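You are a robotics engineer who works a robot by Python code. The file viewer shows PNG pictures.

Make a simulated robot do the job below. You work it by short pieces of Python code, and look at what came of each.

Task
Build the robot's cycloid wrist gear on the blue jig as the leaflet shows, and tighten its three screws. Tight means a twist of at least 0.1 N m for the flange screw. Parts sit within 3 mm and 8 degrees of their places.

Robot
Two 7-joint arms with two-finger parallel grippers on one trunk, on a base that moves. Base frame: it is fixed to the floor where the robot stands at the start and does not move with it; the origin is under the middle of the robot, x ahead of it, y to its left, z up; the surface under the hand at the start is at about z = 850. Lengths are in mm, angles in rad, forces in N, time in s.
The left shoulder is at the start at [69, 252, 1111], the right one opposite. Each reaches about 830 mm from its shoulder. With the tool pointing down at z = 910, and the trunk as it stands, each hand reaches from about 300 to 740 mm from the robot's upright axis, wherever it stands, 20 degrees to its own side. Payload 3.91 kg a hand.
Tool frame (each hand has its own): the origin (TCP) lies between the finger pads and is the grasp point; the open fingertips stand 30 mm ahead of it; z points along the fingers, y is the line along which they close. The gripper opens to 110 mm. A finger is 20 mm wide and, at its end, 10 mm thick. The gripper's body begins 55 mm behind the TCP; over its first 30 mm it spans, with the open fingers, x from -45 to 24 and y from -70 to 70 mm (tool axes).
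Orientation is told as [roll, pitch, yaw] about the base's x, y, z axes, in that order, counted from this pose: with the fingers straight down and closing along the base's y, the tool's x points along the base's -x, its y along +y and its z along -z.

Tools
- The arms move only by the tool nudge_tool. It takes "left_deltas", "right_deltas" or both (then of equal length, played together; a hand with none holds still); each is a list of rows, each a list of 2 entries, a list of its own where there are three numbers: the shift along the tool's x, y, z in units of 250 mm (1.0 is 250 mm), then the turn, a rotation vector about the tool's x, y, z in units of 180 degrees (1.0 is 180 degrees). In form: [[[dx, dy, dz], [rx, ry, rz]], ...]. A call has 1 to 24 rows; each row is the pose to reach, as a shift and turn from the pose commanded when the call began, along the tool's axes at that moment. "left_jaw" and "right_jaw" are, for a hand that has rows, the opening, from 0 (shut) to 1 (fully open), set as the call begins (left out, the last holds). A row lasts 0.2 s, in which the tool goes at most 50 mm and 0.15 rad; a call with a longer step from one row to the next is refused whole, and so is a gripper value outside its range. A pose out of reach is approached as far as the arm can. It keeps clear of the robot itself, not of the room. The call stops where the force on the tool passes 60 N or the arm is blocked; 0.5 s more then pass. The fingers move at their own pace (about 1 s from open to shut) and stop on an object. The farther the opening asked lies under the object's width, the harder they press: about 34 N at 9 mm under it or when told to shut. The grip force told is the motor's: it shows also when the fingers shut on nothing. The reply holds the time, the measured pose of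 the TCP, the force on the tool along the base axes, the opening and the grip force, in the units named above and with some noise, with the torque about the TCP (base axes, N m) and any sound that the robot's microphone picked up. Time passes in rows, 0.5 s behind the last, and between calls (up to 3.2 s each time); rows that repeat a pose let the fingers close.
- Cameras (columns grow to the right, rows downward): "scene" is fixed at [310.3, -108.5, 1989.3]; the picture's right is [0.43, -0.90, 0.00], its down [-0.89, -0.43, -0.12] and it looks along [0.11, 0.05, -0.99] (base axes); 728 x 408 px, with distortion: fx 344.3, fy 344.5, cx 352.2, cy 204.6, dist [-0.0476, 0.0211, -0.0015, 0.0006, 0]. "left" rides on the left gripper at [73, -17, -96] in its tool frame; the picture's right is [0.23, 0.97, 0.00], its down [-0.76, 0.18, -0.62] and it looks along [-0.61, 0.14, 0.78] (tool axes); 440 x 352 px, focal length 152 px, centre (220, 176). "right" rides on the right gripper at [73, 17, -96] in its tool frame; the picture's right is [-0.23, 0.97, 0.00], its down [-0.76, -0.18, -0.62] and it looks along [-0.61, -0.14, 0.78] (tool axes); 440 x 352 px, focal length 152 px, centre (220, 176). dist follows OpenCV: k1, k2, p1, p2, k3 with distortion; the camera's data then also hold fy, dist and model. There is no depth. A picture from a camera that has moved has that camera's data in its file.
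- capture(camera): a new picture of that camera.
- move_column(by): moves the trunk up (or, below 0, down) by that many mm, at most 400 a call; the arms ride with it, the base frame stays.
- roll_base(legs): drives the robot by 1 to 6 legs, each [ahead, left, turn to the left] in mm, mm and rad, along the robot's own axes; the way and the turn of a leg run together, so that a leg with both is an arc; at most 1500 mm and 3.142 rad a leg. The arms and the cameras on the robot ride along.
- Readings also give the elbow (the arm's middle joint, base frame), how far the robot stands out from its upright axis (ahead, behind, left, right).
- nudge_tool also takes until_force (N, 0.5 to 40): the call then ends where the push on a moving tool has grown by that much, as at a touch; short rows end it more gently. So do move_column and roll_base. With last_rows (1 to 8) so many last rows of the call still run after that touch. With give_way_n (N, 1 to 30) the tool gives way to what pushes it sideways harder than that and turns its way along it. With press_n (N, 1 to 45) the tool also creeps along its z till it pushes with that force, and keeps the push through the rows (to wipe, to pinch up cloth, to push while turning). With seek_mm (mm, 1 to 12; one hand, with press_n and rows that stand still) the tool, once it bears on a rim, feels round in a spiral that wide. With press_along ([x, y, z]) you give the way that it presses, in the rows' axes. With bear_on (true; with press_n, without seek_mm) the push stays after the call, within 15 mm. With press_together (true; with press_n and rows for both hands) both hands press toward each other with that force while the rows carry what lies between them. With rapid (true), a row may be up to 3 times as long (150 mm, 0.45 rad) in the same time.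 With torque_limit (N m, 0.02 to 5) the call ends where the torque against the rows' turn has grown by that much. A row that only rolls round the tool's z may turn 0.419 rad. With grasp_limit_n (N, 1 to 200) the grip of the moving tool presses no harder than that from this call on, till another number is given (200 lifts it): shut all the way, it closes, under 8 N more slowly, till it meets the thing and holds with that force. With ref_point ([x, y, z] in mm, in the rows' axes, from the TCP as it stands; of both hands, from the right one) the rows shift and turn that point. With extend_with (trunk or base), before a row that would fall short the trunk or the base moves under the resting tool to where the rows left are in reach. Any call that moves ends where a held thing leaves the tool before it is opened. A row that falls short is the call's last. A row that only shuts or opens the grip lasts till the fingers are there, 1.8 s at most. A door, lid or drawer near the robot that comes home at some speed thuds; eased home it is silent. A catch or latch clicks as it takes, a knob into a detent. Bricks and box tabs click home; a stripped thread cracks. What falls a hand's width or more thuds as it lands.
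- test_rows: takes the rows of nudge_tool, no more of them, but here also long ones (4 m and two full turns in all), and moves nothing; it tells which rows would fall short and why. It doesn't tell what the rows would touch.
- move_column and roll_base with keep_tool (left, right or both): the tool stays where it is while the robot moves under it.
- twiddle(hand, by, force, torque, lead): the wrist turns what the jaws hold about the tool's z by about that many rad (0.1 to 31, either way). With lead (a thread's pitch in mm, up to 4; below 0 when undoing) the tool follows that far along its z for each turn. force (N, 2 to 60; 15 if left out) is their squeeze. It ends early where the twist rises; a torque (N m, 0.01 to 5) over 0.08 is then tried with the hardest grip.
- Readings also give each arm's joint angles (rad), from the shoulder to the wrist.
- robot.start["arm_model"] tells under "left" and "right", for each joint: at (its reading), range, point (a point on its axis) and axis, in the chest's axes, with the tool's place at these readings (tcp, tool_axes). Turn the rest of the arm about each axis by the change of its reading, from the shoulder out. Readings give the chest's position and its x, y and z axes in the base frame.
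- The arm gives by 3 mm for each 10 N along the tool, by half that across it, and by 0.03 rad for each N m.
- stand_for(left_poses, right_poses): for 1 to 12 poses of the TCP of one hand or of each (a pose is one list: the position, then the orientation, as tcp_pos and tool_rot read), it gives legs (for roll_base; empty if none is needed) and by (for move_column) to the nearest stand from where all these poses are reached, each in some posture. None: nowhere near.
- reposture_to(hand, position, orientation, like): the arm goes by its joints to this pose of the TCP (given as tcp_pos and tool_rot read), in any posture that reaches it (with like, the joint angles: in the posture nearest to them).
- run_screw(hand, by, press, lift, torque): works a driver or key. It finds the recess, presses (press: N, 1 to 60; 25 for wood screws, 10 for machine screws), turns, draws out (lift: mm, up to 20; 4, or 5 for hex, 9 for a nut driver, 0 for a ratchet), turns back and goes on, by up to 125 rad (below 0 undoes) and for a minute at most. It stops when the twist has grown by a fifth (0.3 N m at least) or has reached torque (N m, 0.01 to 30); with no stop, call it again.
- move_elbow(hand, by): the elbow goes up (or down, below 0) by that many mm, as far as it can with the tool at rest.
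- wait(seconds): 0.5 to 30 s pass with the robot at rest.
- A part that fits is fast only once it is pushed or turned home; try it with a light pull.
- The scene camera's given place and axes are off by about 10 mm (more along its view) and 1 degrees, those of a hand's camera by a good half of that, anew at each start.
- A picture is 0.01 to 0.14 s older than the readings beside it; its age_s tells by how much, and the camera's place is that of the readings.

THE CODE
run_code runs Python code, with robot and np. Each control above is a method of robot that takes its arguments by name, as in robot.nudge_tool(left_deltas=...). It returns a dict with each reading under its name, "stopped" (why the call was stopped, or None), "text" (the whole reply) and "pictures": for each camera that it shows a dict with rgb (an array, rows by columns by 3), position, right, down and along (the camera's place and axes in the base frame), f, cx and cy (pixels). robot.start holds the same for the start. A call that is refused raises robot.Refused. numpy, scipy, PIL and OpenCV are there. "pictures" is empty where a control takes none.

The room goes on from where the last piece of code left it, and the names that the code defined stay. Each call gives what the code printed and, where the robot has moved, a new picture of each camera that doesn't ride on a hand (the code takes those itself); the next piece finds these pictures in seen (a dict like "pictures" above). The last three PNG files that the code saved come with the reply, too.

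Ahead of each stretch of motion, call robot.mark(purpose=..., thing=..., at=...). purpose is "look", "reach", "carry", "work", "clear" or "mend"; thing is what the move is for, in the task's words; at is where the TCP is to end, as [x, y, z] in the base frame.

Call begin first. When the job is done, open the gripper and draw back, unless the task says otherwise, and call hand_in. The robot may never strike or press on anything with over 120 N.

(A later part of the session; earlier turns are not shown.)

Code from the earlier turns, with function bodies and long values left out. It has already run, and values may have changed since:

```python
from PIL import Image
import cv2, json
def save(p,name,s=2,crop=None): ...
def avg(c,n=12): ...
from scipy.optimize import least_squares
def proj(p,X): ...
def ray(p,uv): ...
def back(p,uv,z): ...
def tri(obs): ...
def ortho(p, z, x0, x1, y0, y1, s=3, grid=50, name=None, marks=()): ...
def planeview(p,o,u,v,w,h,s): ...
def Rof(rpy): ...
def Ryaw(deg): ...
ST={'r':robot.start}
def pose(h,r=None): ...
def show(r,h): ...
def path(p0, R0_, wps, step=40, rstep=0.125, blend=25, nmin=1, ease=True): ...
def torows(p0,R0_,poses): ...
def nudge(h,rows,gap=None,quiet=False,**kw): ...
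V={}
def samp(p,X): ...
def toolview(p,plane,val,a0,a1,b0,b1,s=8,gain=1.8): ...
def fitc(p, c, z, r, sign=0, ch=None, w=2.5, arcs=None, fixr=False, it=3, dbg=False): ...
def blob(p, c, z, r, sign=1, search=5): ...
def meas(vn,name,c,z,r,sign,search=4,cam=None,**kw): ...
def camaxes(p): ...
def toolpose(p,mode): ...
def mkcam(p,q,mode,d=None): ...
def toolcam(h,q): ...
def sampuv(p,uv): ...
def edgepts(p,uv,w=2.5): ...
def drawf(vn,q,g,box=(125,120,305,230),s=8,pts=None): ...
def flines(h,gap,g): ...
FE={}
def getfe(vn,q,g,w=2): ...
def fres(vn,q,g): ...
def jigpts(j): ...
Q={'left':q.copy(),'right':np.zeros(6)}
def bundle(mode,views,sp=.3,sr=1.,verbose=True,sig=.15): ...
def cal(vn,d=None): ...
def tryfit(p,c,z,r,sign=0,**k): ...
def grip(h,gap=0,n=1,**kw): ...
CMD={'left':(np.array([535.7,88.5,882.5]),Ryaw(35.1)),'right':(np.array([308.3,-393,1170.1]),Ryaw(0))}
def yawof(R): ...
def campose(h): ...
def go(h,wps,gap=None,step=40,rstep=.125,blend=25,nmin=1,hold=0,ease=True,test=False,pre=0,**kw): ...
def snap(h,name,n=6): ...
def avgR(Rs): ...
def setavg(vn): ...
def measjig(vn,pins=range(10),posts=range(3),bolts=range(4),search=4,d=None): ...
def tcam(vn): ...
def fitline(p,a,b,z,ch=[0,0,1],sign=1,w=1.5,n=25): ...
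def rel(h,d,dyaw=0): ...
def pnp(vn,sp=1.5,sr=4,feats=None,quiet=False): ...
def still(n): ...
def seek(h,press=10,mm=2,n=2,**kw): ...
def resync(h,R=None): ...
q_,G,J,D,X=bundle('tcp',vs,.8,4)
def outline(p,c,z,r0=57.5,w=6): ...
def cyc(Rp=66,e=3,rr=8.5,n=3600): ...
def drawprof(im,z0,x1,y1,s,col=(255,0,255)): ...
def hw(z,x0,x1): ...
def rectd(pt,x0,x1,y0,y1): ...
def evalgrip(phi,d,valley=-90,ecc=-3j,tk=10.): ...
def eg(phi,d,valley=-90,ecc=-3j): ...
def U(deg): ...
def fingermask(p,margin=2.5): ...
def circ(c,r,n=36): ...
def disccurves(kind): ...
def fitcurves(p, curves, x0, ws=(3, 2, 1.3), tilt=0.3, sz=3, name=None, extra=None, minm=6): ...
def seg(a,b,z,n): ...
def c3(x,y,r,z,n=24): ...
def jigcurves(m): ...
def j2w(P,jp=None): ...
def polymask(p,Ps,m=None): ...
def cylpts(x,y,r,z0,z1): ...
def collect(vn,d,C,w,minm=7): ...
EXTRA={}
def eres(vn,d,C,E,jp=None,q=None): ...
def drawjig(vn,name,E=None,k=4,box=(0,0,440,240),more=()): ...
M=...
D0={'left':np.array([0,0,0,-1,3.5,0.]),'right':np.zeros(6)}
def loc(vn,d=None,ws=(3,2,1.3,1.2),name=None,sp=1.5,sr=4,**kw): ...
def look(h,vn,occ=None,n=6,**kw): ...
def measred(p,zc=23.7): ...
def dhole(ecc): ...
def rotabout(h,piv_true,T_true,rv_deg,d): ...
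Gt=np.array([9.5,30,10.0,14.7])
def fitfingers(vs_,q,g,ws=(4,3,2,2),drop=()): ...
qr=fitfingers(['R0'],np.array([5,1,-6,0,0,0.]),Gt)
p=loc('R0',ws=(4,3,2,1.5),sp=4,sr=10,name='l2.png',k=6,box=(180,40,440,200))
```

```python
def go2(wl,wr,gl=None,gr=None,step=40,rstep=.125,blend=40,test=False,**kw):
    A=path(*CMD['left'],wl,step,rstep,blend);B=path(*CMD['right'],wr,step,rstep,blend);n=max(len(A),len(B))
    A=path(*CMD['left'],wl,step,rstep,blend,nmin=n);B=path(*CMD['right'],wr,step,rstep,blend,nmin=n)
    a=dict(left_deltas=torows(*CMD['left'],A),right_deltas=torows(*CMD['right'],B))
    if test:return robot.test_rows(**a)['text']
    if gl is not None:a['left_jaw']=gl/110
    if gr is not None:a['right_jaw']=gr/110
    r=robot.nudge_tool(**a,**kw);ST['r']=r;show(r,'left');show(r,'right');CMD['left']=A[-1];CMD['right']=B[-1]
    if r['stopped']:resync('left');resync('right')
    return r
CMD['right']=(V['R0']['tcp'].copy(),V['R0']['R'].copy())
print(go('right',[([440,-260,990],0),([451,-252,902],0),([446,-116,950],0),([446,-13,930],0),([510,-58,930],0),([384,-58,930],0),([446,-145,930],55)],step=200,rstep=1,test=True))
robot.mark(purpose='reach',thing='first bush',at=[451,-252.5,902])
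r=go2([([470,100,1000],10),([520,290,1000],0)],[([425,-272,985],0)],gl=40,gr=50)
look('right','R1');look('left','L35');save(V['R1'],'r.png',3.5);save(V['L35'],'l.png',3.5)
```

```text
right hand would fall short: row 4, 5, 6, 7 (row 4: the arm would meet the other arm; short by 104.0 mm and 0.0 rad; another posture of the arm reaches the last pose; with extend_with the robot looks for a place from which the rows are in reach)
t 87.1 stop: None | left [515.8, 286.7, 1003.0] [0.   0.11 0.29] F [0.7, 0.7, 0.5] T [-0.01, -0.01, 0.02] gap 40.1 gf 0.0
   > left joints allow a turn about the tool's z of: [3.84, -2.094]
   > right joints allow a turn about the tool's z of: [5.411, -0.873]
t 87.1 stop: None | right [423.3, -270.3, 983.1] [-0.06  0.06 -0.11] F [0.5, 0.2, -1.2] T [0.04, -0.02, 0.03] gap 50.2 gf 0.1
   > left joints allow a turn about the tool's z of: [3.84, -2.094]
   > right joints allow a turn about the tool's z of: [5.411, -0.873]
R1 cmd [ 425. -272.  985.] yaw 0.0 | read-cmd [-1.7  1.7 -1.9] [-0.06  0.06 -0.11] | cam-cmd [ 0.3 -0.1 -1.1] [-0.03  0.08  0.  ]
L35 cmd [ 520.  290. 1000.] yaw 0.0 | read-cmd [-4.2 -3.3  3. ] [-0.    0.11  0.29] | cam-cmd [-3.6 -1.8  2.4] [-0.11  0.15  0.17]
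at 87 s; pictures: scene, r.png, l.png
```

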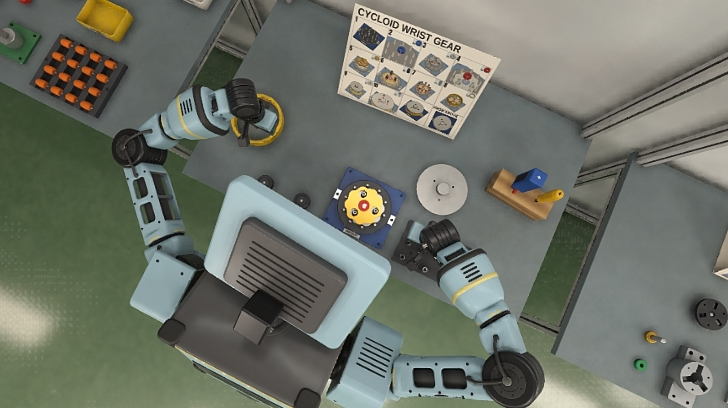

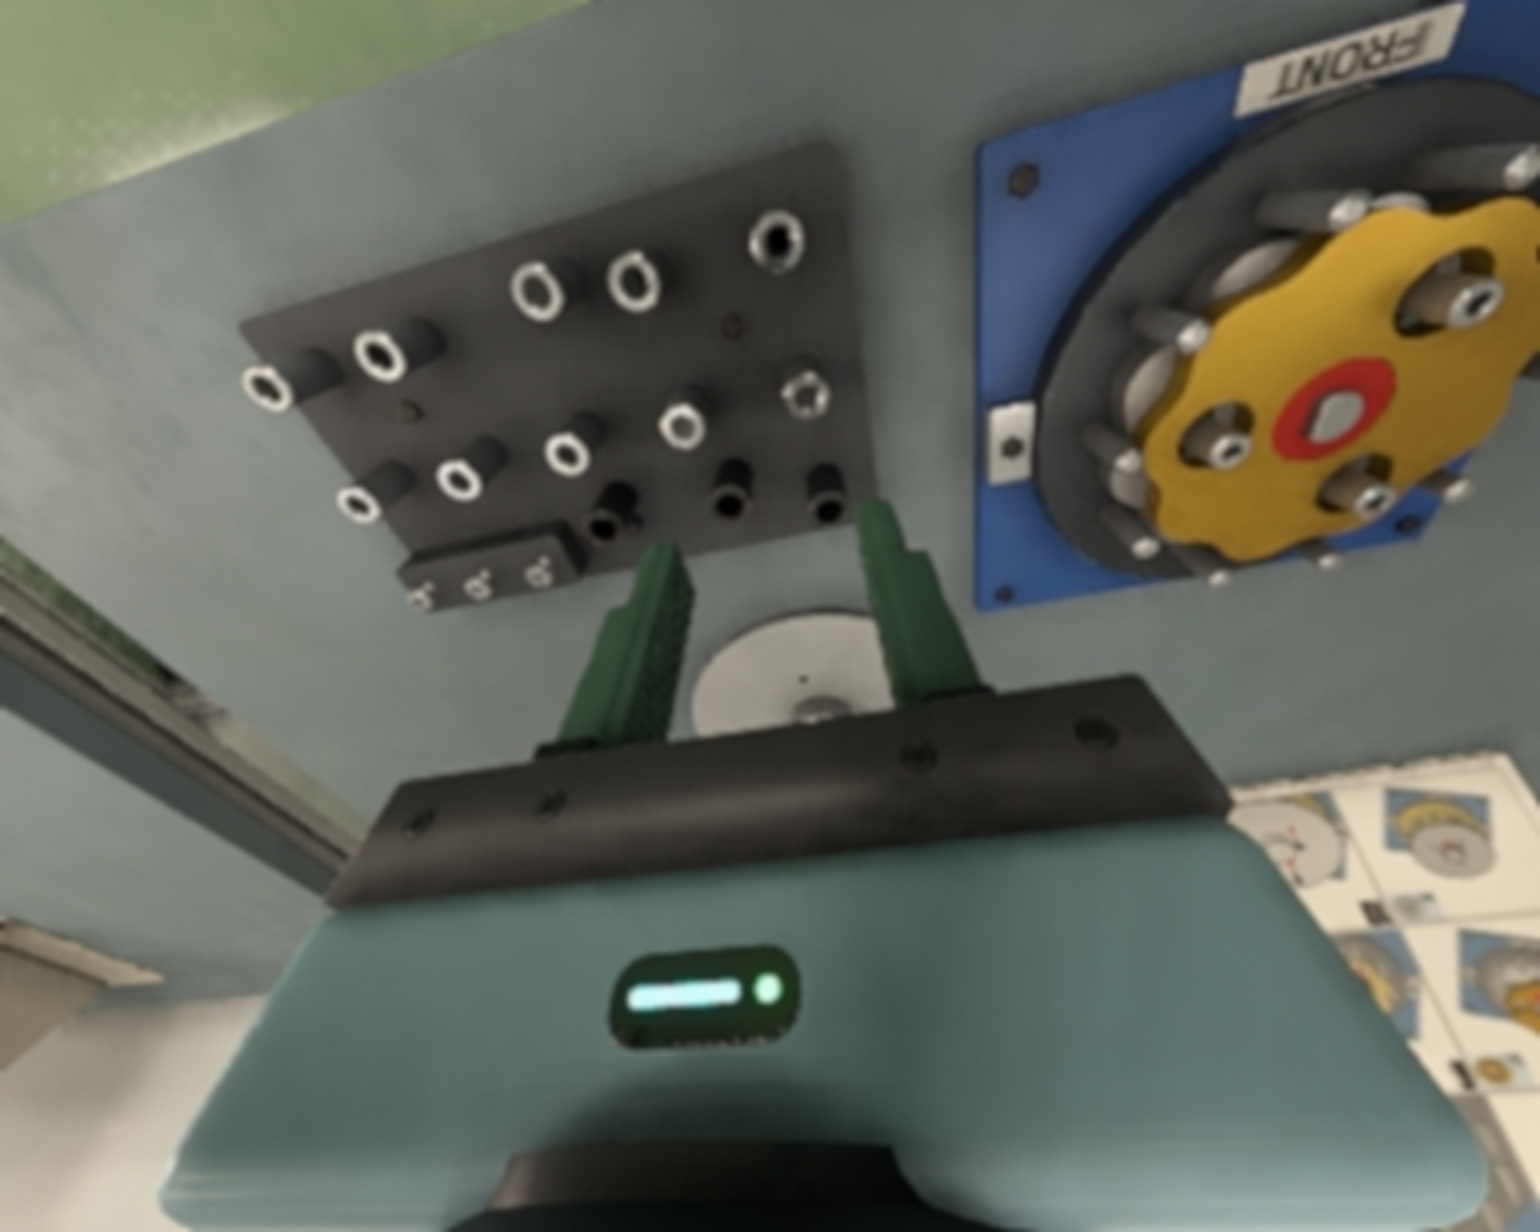

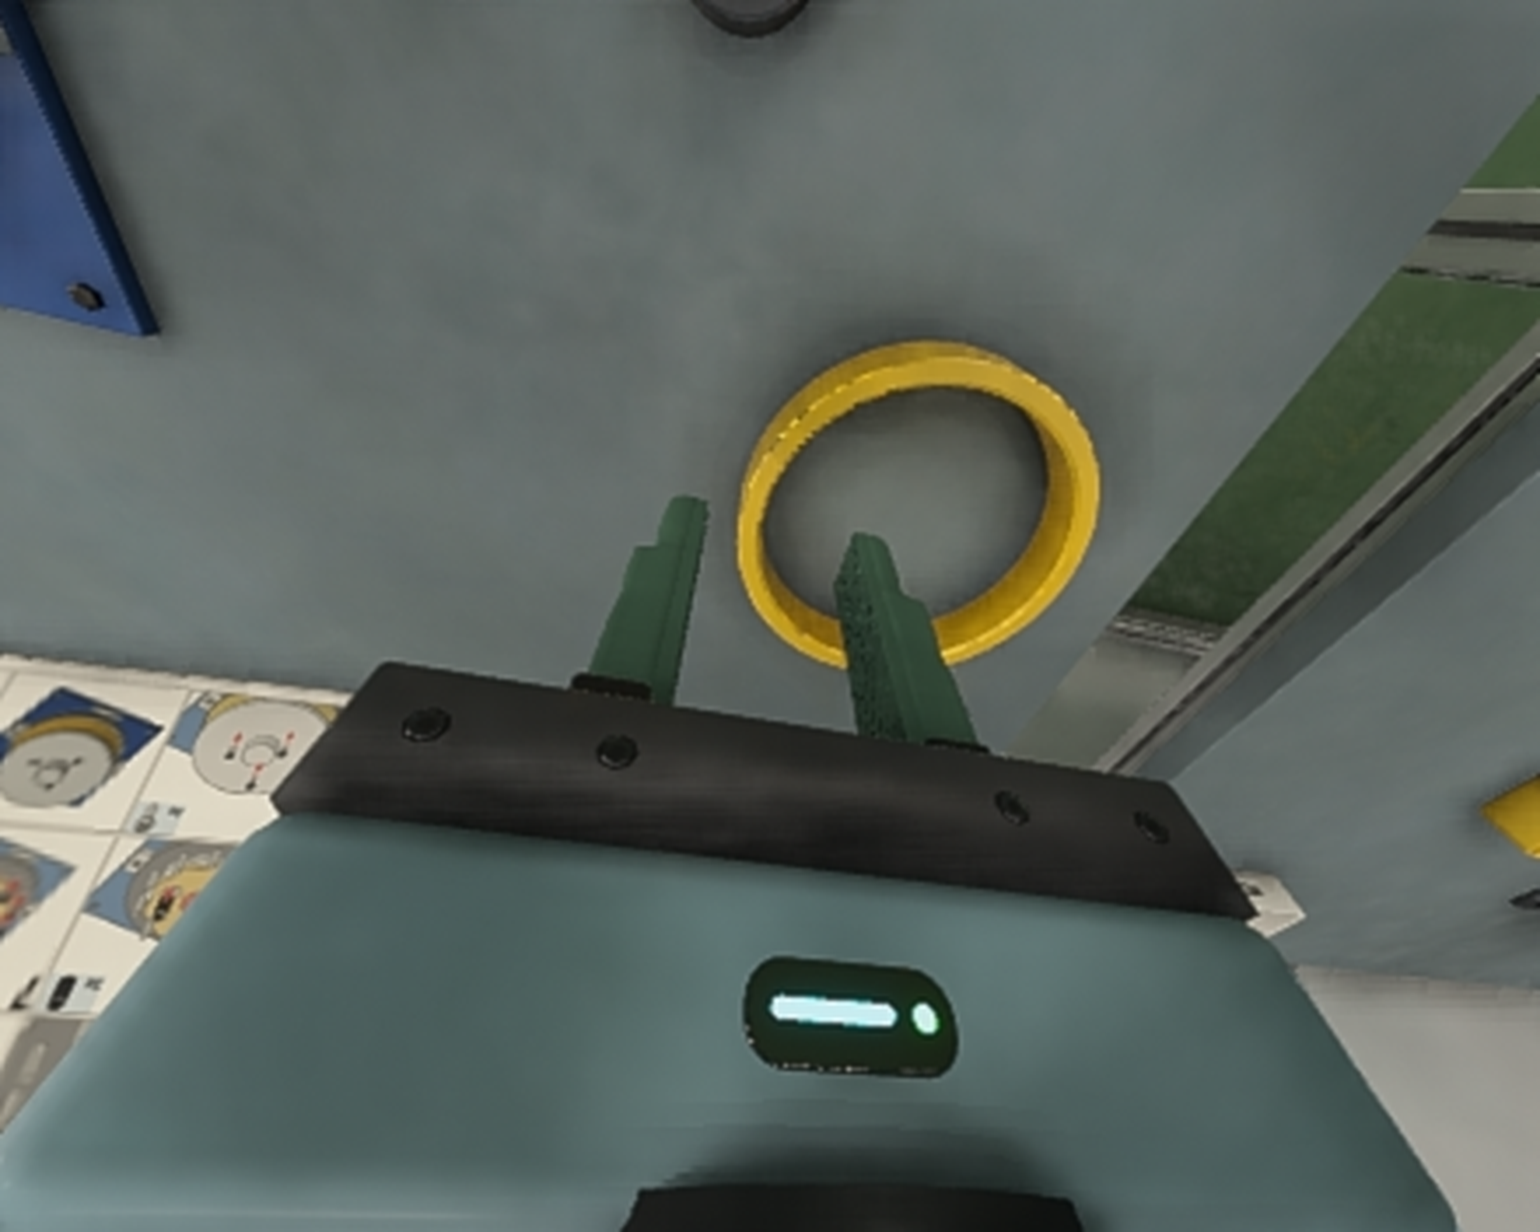

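```python
def linz(p):
    if p['hand']=='right' and 'raw' not in p:
        p['raw']=p['f32'];p['f32']=((p['raw']/255)**1.8*255*1.6).astype(np.float32)
for v in('R0','R1'):linz(V[v])
def ridge(p,c,z,r=6.4,w=3.2,arcs=None,it=4,fixr=False):
    c=np.array(c[:2],float);th=np.radians(np.arange(0,360,7.5))
    if arcs is not None:
        d=np.degrees(th);th=th[np.any([((d-a)%360)<=((b-a)%360) for a,b in arcs],0)]
    Uv=np.stack([np.cos(th),np.sin(th)],-1);r0=r
    for k in range(it):
        rr=r+np.arange(-w,w+.01,.1);XY=c+Uv[:,None]*rr[None,:,None];g=samp(p,np.concatenate([XY,np.full(XY.shape[:2]+(1,),z)],-1)).mean(-1)
        m=g.max(1);lo=np.maximum(g[:,0],g[:,-1]);lo=np.maximum(lo,g.min(1));W=np.clip(g-(lo+.4*(m-lo))[:,None],0,None);ok=(m-lo)>max(2,.15*np.median(m-lo))
        if ok.sum()<8:return None
        re=(W*rr).sum(1)/np.maximum(W.sum(1),1e-9);pts=(c+Uv*re[:,None])[ok]
        s=least_squares(lambda q:np.linalg.norm(pts-q[:2],axis=1)-(r0 if fixr else q[2]),[*c,r],loss='cauchy',f_scale=.3);c=s.x[:2];r=r0 if fixr else s.x[2]
    return dict(c=np.r_[c,z],r=r,res=np.median(abs(s.fun)),n=int(ok.sum()),uv=proj(p,np.r_[c,z]))
def ringsearch(p,c,z,r=6.4,search=5):
    s=3;R=search+r+4;a=np.arange(-R,R+.01,1/s);Xg,Yg=np.meshgrid(c[0]+a,c[1]+a,indexing='ij');g=np.sqrt(np.clip(samp(p,np.stack([Xg,Yg,Xg*0+z],-1)).mean(-1),0,None))
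    k=np.arange(-(r+3),r+3.01,1/s);Dk=np.hypot(*np.meshgrid(k,k));A=abs(Dk-r)<1.2;B=Dk<r-2.6;K=A/A.sum()-B/B.sum()
    o=cv2.filter2D(g.astype(np.float32),-1,K.astype(np.float32));o[np.hypot(Xg-c[0],Yg-c[1])>search]=-1e9;i=np.unravel_index(o.argmax(),o.shape);return np.array([Xg[i],Yg[i]])
TR={'r%d'%(i*5+j):np.array([(403.6,355.6)[i],-253-48*j,884.]) for i in range(2) for j in range(5)};TR['r7']=np.array([350.5,-333.5,884])
TR.update(b0=np.array([451,-252.5,884.]),b1=np.array([439,-292,884.]),b2=np.array([437.5,-349,884.]))
def visible(p,c,r=10):
    uv=proj(p,c3(c[0],c[1],r,c[2]))
    if ((c-p['position'])@p['along'])<20 or uv.min()<2 or uv[:,0].max()>438 or uv[:,1].max()>350:return False
    ii=uv.astype(int);return not fingermask(p,1)[ii[:,1],ii[:,0]].any()
TO={}
def meastray(vn,keys=None,search=5,quiet=True,d=None):
    p=cal(vn,D.get(vn) if d is None else d)
    for k in (keys or TR):
        c=TR[k]
        if not visible(p,c):continue
        if k[0]=='r':f=ridge(p,ringsearch(p,c,c[2],6.4,search),c[2])
        else:f=fitc(p,ringsearch(p,c,c[2],7.4,search),c[2],6.0,1,w=2)
        if f is None or f['res']>.35:continue
        TO[vn,k]=f['uv']
        if not quiet:print(vn,k,f['c'].round(2),round(f['r'],2),round(f['res'],2),f['n'])
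Q['right']=np.array([7.3,3.3,-6.5,11,-3,0.]);D['R0']=np.zeros(6);D['R1']=np.zeros(6)
for v in('L0','L5','L9','L13','L14','L17'):meastray(v,quiet=v!='L13')
for v in('R0','R1'):loc(v,ws=(4,3,2,1.5),sp=4,sr=10);meastray(v,quiet=v=='R0')
```

```text
L13 r0 [ 403.74 -253.4   884.  ] 6.29 0.07 48
L13 r1 [ 403.69 -301.63  884.  ] 6.3 0.06 48
L13 r2 [ 403.62 -349.72  884.  ] 6.31 0.08 48
L13 r5 [ 355.51 -253.35  884.  ] 6.31 0.05 48
L13 r6 [ 355.45 -301.53  884.  ] 6.3 0.04 48
L13 b0 [ 451.05 -253.15  884.  ] 5.84 0.11 72
L13 b1 [ 439.18 -293.19  884.  ] 5.96 0.15 72
L13 b2 [ 437.5  -349.69  884.  ] 5.97 0.19 72
R0 loc [-0.23  1.25  2.89 -1.43  2.52  0.34] n 561 med 0.21 | tcp [ 309.12 -391.77 1172.99] yaw 0.05 true-cmd [-0.23  1.25  2.89]
R1 loc [-1.59  0.92  1.48 -1.46  0.14 -1.78] n 466 med 0.23 | tcp [ 422.7  -270.3   984.98] yaw -0.16 true-cmd [-2.3   1.7  -0.02]
R1 r0 [ 403.15 -253.24  884.  ] 6.12 0.22 48
R1 r1 [ 403.89 -301.36  884.  ] 6.21 0.08 48
R1 r2 [ 403.95 -349.65  884.  ] 6.25 0.03 48
R1 r3 [ 404.01 -398.25  884.  ] 6.27 0.06 48
R1 r4 [ 404.02 -447.1   884.  ] 6.38 0.12 48
R1 r5 [ 355.78 -253.29  884.  ] 6.47 0.2 46
R1 r6 [ 355.53 -301.19  884.  ] 6.29 0.05 48
R1 r7 [ 350.56 -333.74  884.  ] 6.3 0.07 48
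R1 r8 [ 355.5  -398.08  884.  ] 6.3 0.06 48
R1 r9 [ 355.47 -446.76  884.  ] 6.4 0.12 48
R1 b1 [ 439.94 -293.15  884.  ] 6.05 0.09 72
R1 b2 [ 438.24 -349.91  884.  ] 5.79 0.1 72
at 87 s; pictures: none, as the robot has not moved
```

```python
def bundle2(views,fv,fixq=False,sp=1.2):
    ks=list(TR);nv=len(views);C=jigcurves(M)
    def unpack(x):
        return x[:6],x[6],dict(zip(ks,x[8:8+2*len(ks)].reshape(-1,2))),x[8+2*len(ks):].reshape(-1,6),x[7]
    def f(x):
        q,zt,xy,d,zb=unpack(x);o=[]
        for i,v in enumerate(views):
            h=V[v]['hand'];qq=q if h=='right' else Q['left'];p=mkcam(V[v],qq,'tcp',d[i])
            if V[v].get('E'):o.append(eres(v,d[i],C,V[v]['E'],q=qq)/.6)
            kk=[k for k in ks if (v,k) in TO]
            if kk:o.append(((proj(p,np.array([[*xy[k],zt if k[0]=='r' else zb] for k in kk]))-np.array([TO[v,k] for k in kk]))/.12).ravel())
            o.append((d[i]-D0[h])/[sp,sp,sp,2.5,2.5,4])
            if v in fv:o.append(fres(v,q,Gt)/1.2)
        return np.concatenate(o+[q/[8,8,8,12,12,12],np.ravel([xy[k]-TR[k][:2] for k in ks])/5,[(zt-zb)/.5]])
    s=least_squares(f,np.r_[Q['right'],TR['r0'][2],TR['b0'][2],np.ravel([TR[k][:2] for k in ks]),np.ravel([D[v] for v in views])],loss='soft_l1',max_nfev=20)
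    q,zt,xy,d,zb=unpack(s.x);Q['right']=q
    for k in ks:TR[k]=np.r_[xy[k],zt if k[0]=='r' else zb]
    D.update(zip(views,d));print('q',q.round(2),'zt',zt.round(2),zb.round(2),{k:TR[k][:2].round(1).tolist() for k in ks})
    for v in views:print(v,D[v].round(2))
for v in('L5','L9'):loc(v,D[v],ws=(1.3,))
for v in('R0','R1'):getfe(v,Q['right'],Gt,2.5)
bundle2(['L0','L5','L9','L13','L14','L17','R0','R1'],['R0','R1'])
Image.fromarray(np.vstack([drawf(v,Q['right'],Gt,(100,110,340,230),6,np.vstack(list(FE[v].values()))) for v in('R0','R1')])).save('l.png')
```

```text
L5 loc [ 0.88  1.47 -1.35 -0.32  3.91  6.65] n 477 med 0.19 | tcp [446.27 -80.2  958.94] yaw -30.03 true-cmd [-0.53  0.3  -3.06]
L9 loc [ 0.57  0.4   0.18 -0.31  4.2  -1.43] n 463 med 0.19 | tcp [447.18 -80.8  959.7 ] yaw -34.15 true-cmd [ 4.82 -0.98 -2.76]
q [ 7.83  3.58 -7.17 10.89 -3.06  1.88] zt 885.41 885.47 {'r0': [403.5, -252.7], 'r1': [403.4, -300.7], 'r2': [403.4, -348.8], 'r3': [403.4, -396.8], 'r4': [403.3, -445.2], 'r5': [355.5, -252.6], 'r6': [355.4, -300.6], 'r7': [350.4, -332.8], 'r8': [355.3, -396.7], 'r9': [355.3, -444.9], 'b0': [450.7, -252.5], 'b1': [438.9, -292.4], 'b2': [437.3, -348.8]}
L0 [ 0.15 -0.14  0.24 -3.42  6.81 -1.06]
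L5 [ 0.89  1.54 -1.3  -0.94  3.84  7.31]
L9 [ 0.58  0.36  0.13  0.31  4.02 -0.68]
L13 [-0.27 -0.36  0.42 -3.78  3.28 -0.68]
L14 [-0.83 -0.21 -0.07 -3.4   3.26 -1.2 ]
L17 [ 0.01 -0.69  0.38 -0.77  2.54  0.69]
R0 [-1.24  1.1   0.6   1.21  0.54 -1.16]
R1 [-1.1   1.03  0.63 -1.64 -0.12 -0.31]
at 87 s; pictures: l.png
```

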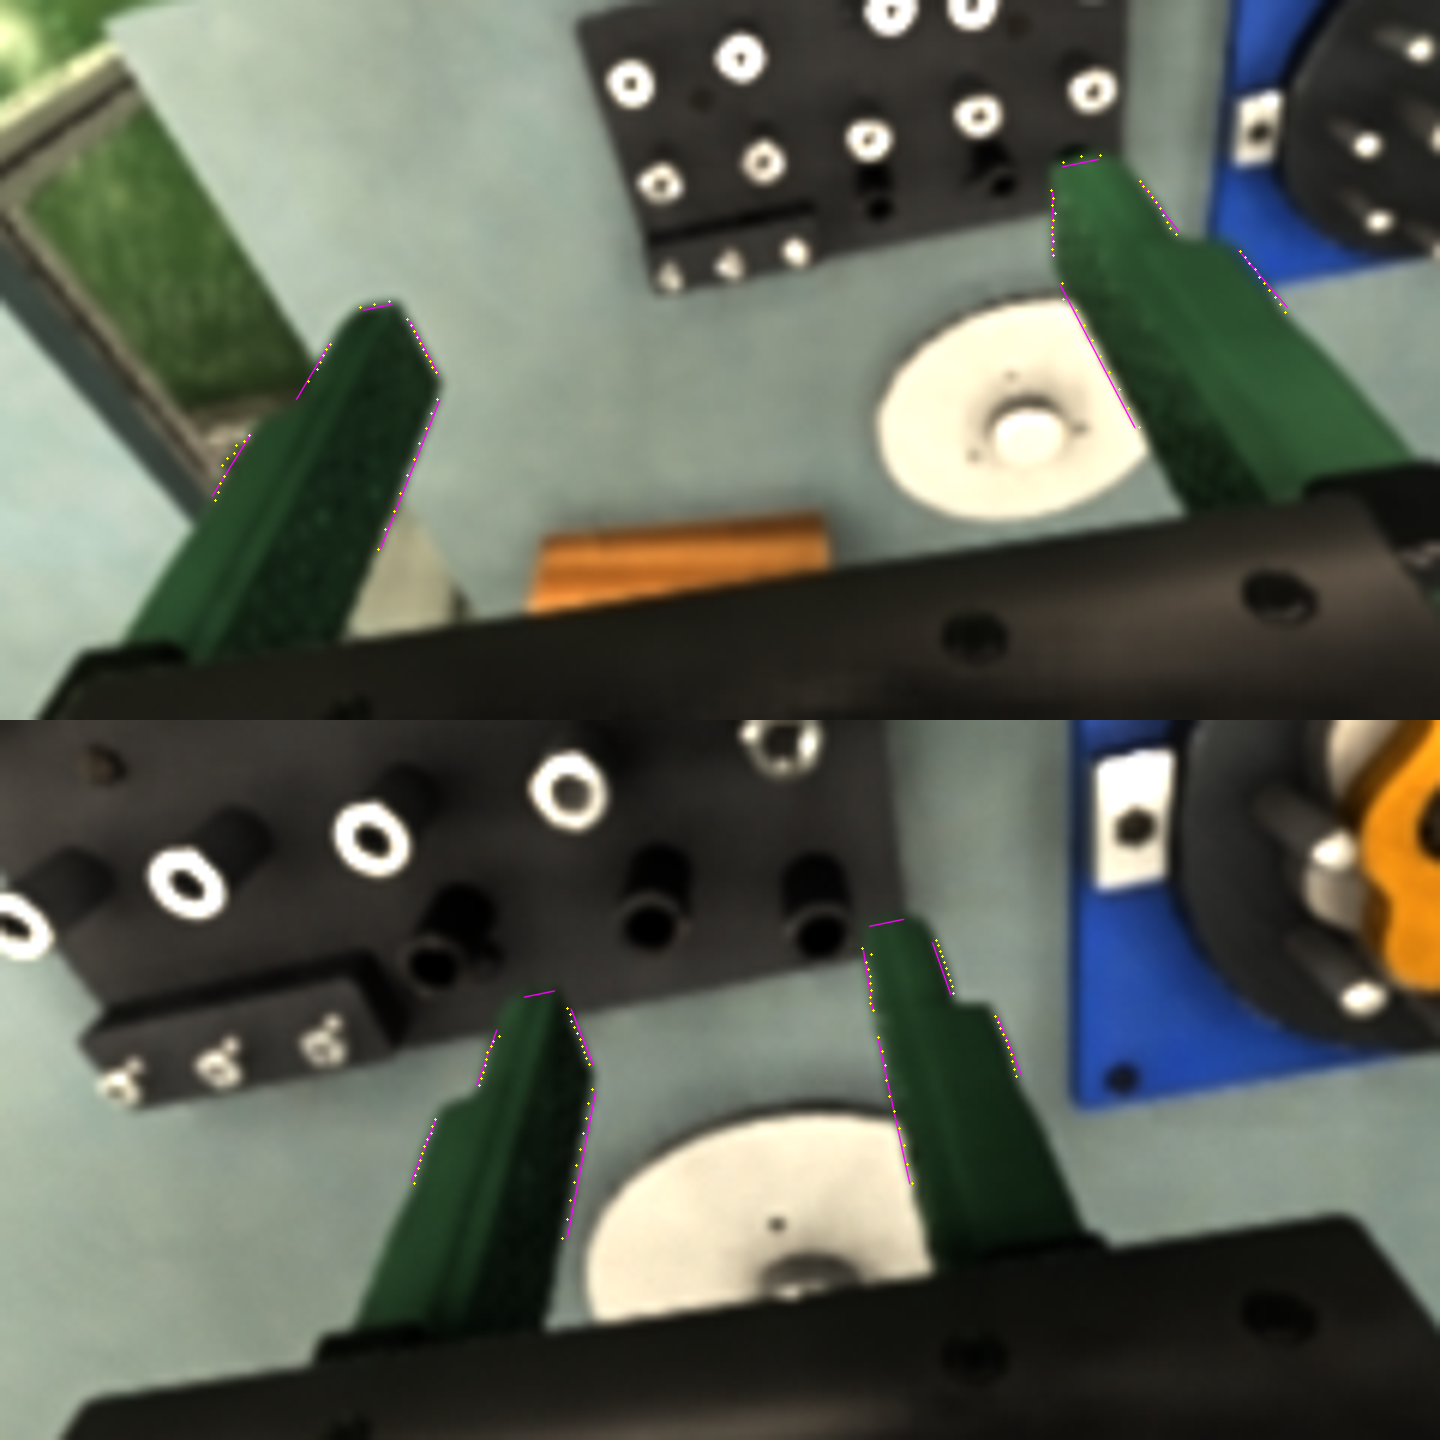

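```python
WOCC=[j2w(cylpts(0,0,63.5,874,895))]
def locr(vn,keys=None,name=None,jig=True,ws=(3,2,1.5),sp=1.5,sr=3,search=4,**kw):
    v=V[vn];h=v['hand'];v['wocc']=WOCC;d=D0[h].copy();D[vn]=d;C=jigcurves(M);C.update(EXTRA)
    for k in list(TO):
        if k[0]==vn:TO.pop(k)
    if keys: meastray(vn,keys,search)
    kk=[k for k in TR if (vn,k) in TO];E={}
    def f(d,w):
        o=[(d-D0[h])/[sp,sp,sp,sr,sr,2*sr]]
        if E:o.append(eres(vn,d,C,E)/max(.5,w/4))
        if kk:o.append(((proj(cal(vn,d),np.array([TR[k] for k in kk]))-np.array([TO[vn,k] for k in kk]))/.12).ravel())
        return np.concatenate(o)
    if kk:d=least_squares(f,d,args=(1,),loss='soft_l1').x
    for w in (ws if jig else (1,)):
        if jig:E=collect(vn,d,C,w,minm=4)
        s=least_squares(f,d,args=(w,),loss='cauchy');d=s.x
    D[vn]=d;v['E']=E;p=cal(vn,d)
    print(vn,'loc',d.round(1),'edges',sum(len(e[0]) for e in E.values()),'pts',len(kk),'med %.2f'%np.median(abs(s.fun)),'| tcp',p['tcp'].round(2),'yaw %.2f'%yawof(p['R']),'true-cmd',(p['tcp']-v['cmd'][0]).round(2))
    if name:drawjig(vn,name,E,more=[c3(*TR[k][:2],6.3,TR[k][2]) for k in kk],**kw)
    return p
def look(h,vn,occ=None,n=6):
    snap(h,vn,n);setavg(vn);linz(V[vn])
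    if occ is not None:V[vn]['occ']=occ
    return V[vn]
LEFT=list(TR)
r=go('right',[(TR['b0']+[1.5,-1.5,38],0)],gap=27,step=30)
look('right','R2');p=locr('R2',LEFT,name='r.png');print('to go',TR['b0']+[0,0,19]-p['tcp'])
```

```text
t 88.4 stop: None | right [452.3, -253.9, 925.4] [0.   0.11 0.  ] F [0.1, 0.7, -0.5] T [0.02, 0.02, 0.0] gap 27.6 gf 0.1
   > right joints allow a turn about the tool's z of: [5.236, -0.873]
R2 cmd [ 452.2 -254.   923.5] yaw 0.0 | read-cmd [0.1 0.1 1.9] [-0.    0.11  0.  ] | cam-cmd [ 1.7 -1.3  0.2] [-0.04  0.12  0.01]
R2 loc [ 0.3  1.5 -0.2 -0.2  0.4 -2. ] edges 274 pts 11 med 0.54 | tcp [ 453.42 -253.05  924.32] yaw -0.11 true-cmd [1.26 0.9  0.85]
to go [ -2.76126241   0.59605311 -19.84507227]
at 88 s; pictures: scene, r.png
```

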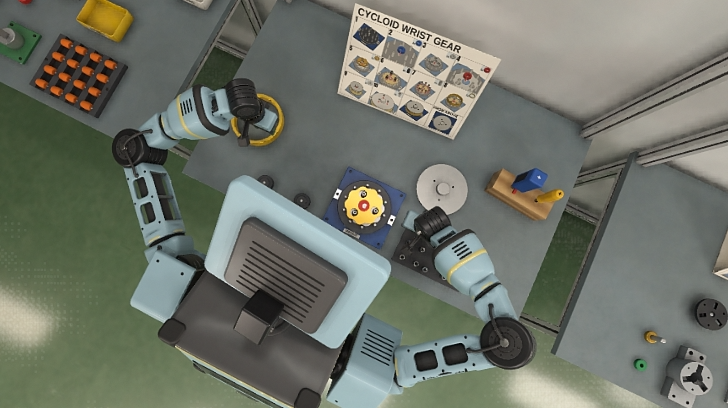

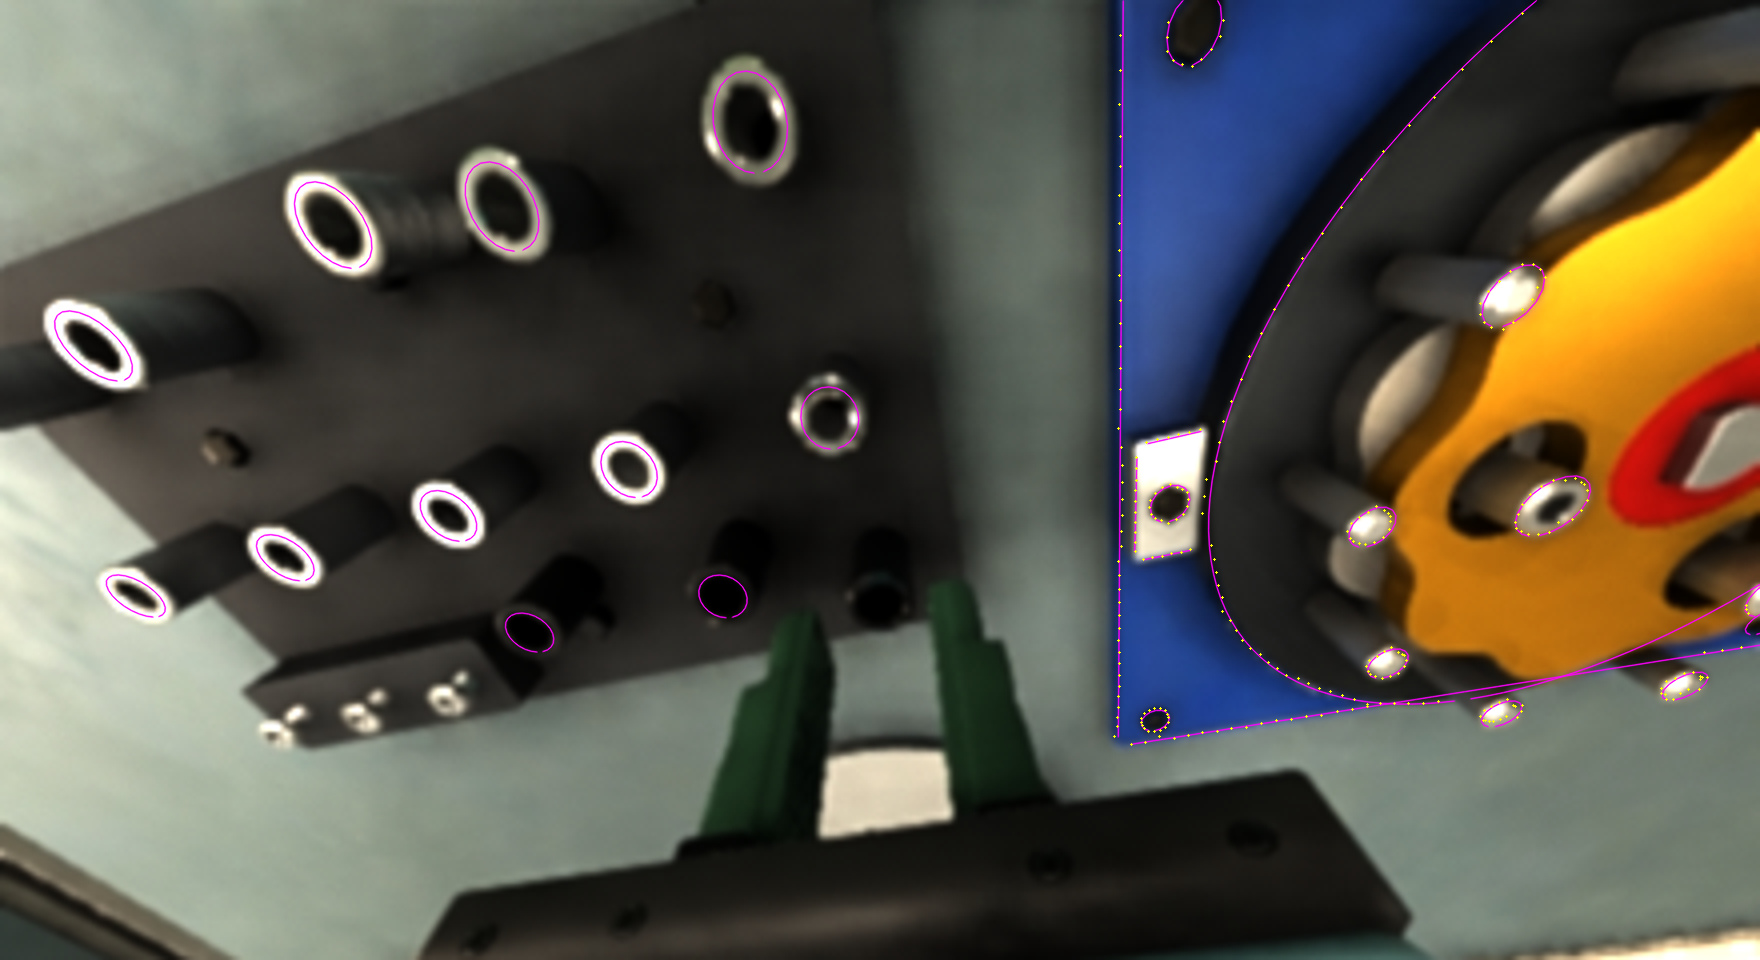

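```python
r=go('right',[rel('right',[-2.3,.6,-9]),rel('right',[-2.3,.6,-19.5])],step=9,blend=4)
look('right','R3');p=locr('R3',LEFT);print('part in tool',p['R'].T@(TR['b0']-p['tcp']))
r=grip('right');LEFT.remove('b0')
look('right','R4');p=locr('R4',LEFT);eb=p['R'].T@(TR['b0']-p['tcp']);print('part in tool',eb)
def tview(vn,z,half=18,s=18,gain=2.5,d=None):
    p=dict(cal(vn,D.get(vn)));p['f32']=p.get('raw',p['f32']);return toolview(p,'z',z,-half,half,-half,half+12,s,gain)
Image.fromarray(np.hstack([tview('R3',eb[2]),tview('R4',eb[2])])).save('r.png')
```

```text
t 89.5 stop: None | right [447.9, -252.3, 903.9] [0.   0.06 0.11] F [-0.4, -0.2, 0.6] T [-0.02, -0.01, -0.01] gap 27.6 gf 0.0
   > right joints allow a turn about the tool's z of: [5.236, -0.873]
R3 cmd [ 449.9 -253.4  904. ] yaw 0.0 | read-cmd [-2.   1.1 -0.1] [-0.    0.06  0.11] | cam-cmd [-0.2 -0.9  0.3] [0.03 0.01 0.08]
R3 loc [ 0.5 -0.2  0.8 -1.1  0.9 -2.9] edges 224 pts 10 med 0.61 | tcp [ 449.32 -253.43  904.91] yaw -0.07 true-cmd [-0.54 -0.08  0.94]
part in tool [-1.36895276  0.9991748  19.43668963]
t 90.1 stop: None | right [447.9, -252.3, 903.8] [0.   0.06 0.11] F [0.2, 0.3, 0.3] T [0.02, -0.01, -0.01] gap 16.6 gf 34.6
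   > right joints allow a turn about the tool's z of: [5.236, -0.873]
R4 cmd [ 449.9 -253.4  904. ] yaw 0.0 | read-cmd [-2.   1.1 -0.2] [-0.    0.06  0.11] | cam-cmd [-0.1 -0.9  0.2] [0.02 0.   0.08]
R4 loc [ 0.2 -0.2  0.4 -1.1  1.1 -2.8] edges 218 pts 10 med 0.57 | tcp [ 448.96 -253.46  904.4 ] yaw -0.06 true-cmd [-0.9  -0.11  0.43]
part in tool [-1.72476936  1.03162062 18.92638106]
at 90 s; pictures: scene, r.png
```

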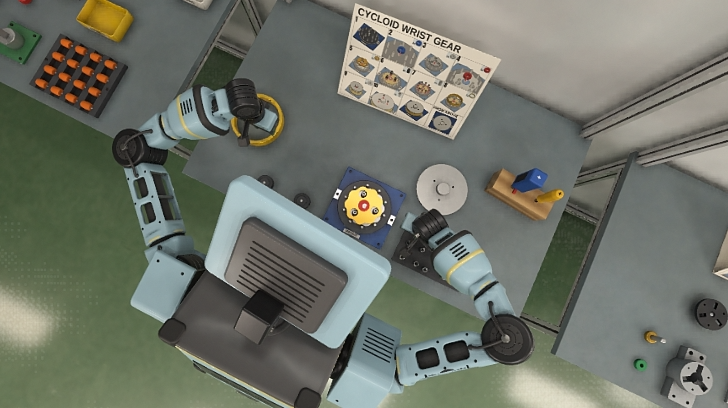

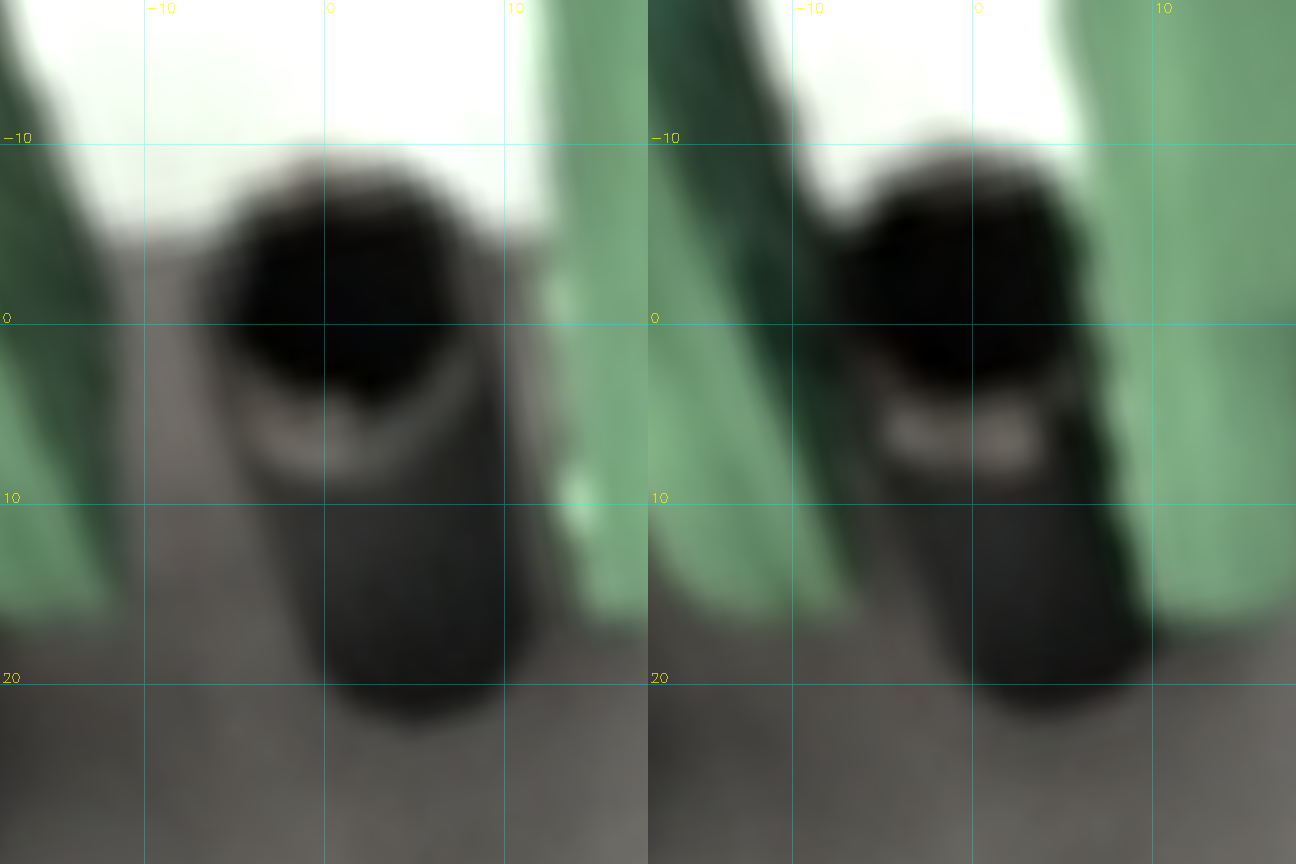

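```python
POST=[j2w(np.array([[*(37*U(-90+120*k))[:2],909.5]]))[0] for k in range(3)]
PIN=[j2w(np.array([[*(66*U(90+36*k))[:2],903.8]]))[0] for k in range(10)]
eb=np.array([-1.5,-.3,19.1])
OCCB=[cylpts(-1,0,11,17,51)]
def carry(tgt,e,yaw=0,hover=5,bias=(0,0,0),ztr=None):
    R=Ryaw(yaw);t=tgt+[0,0,hover]-R@(e+[0,0,30])+bias;c0=CMD['right'][0];z=ztr or 972
    dxy=(t-c0)*[1,1,0];u=dxy/np.linalg.norm(dxy)
    return go('right',[(np.r_[c0[:2],945],None),(np.r_[(c0+u*45)[:2],z],None),(np.r_[(t-u*15)[:2],z],yaw),(t,yaw)],blend=14)
robot.mark(purpose='carry',thing='first bush',at=[*(POST[1][:2]),927])
r=carry(POST[1],eb)
look('right','R5',OCCB);p=locr('R5',None,name='r.png');bot=p['tcp']+p['R']@(eb+[0,0,30]);print('to go',POST[1]-bot)
Image.fromarray(np.hstack([tview('R5',eb[2],gain=1.5),tview('R5',eb[2]+30,gain=1.5)])).save('r2.png')
```

```text
t 92.0 stop: None | right [468.4, -120.2, 972.7] [-0.06 -0.11  0.  ] F [-1.3, 0.6, 0.4] T [0.02, 0.01, 0.01] gap 16.6 gf 34.3
   > right hand out of reach, approached as far as the arm can: row 6 (row 6: joint 2 at its end (1 is at the shoulder); short by 23.0 mm and 0.0 rad)
   > right joints allow a turn about the tool's z of: [4.712, -1.047]
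   resync [ 469.2 -121.5  972.3]
R5 cmd [ 469.2 -121.5  972.3] yaw 0.0 | read-cmd [-0.8  1.3  0.4] [ 0.01  0.04 -0.01] | cam-cmd [ 0.8 -1.3 -0.4] [-0.01 -0.04  0.01]
R5 loc [-0.9  0.6 -0.6  0.  -0.3 -1.5] edges 478 pts 0 med 0.53 | tcp [ 468.32 -120.88  971.68] yaw -0.08 true-cmd [-0.89  0.61 -0.65]
to go [  8.74978575  60.97945976 -13.08662656]
at 92 s; pictures: scene, r.png, r2.png
```

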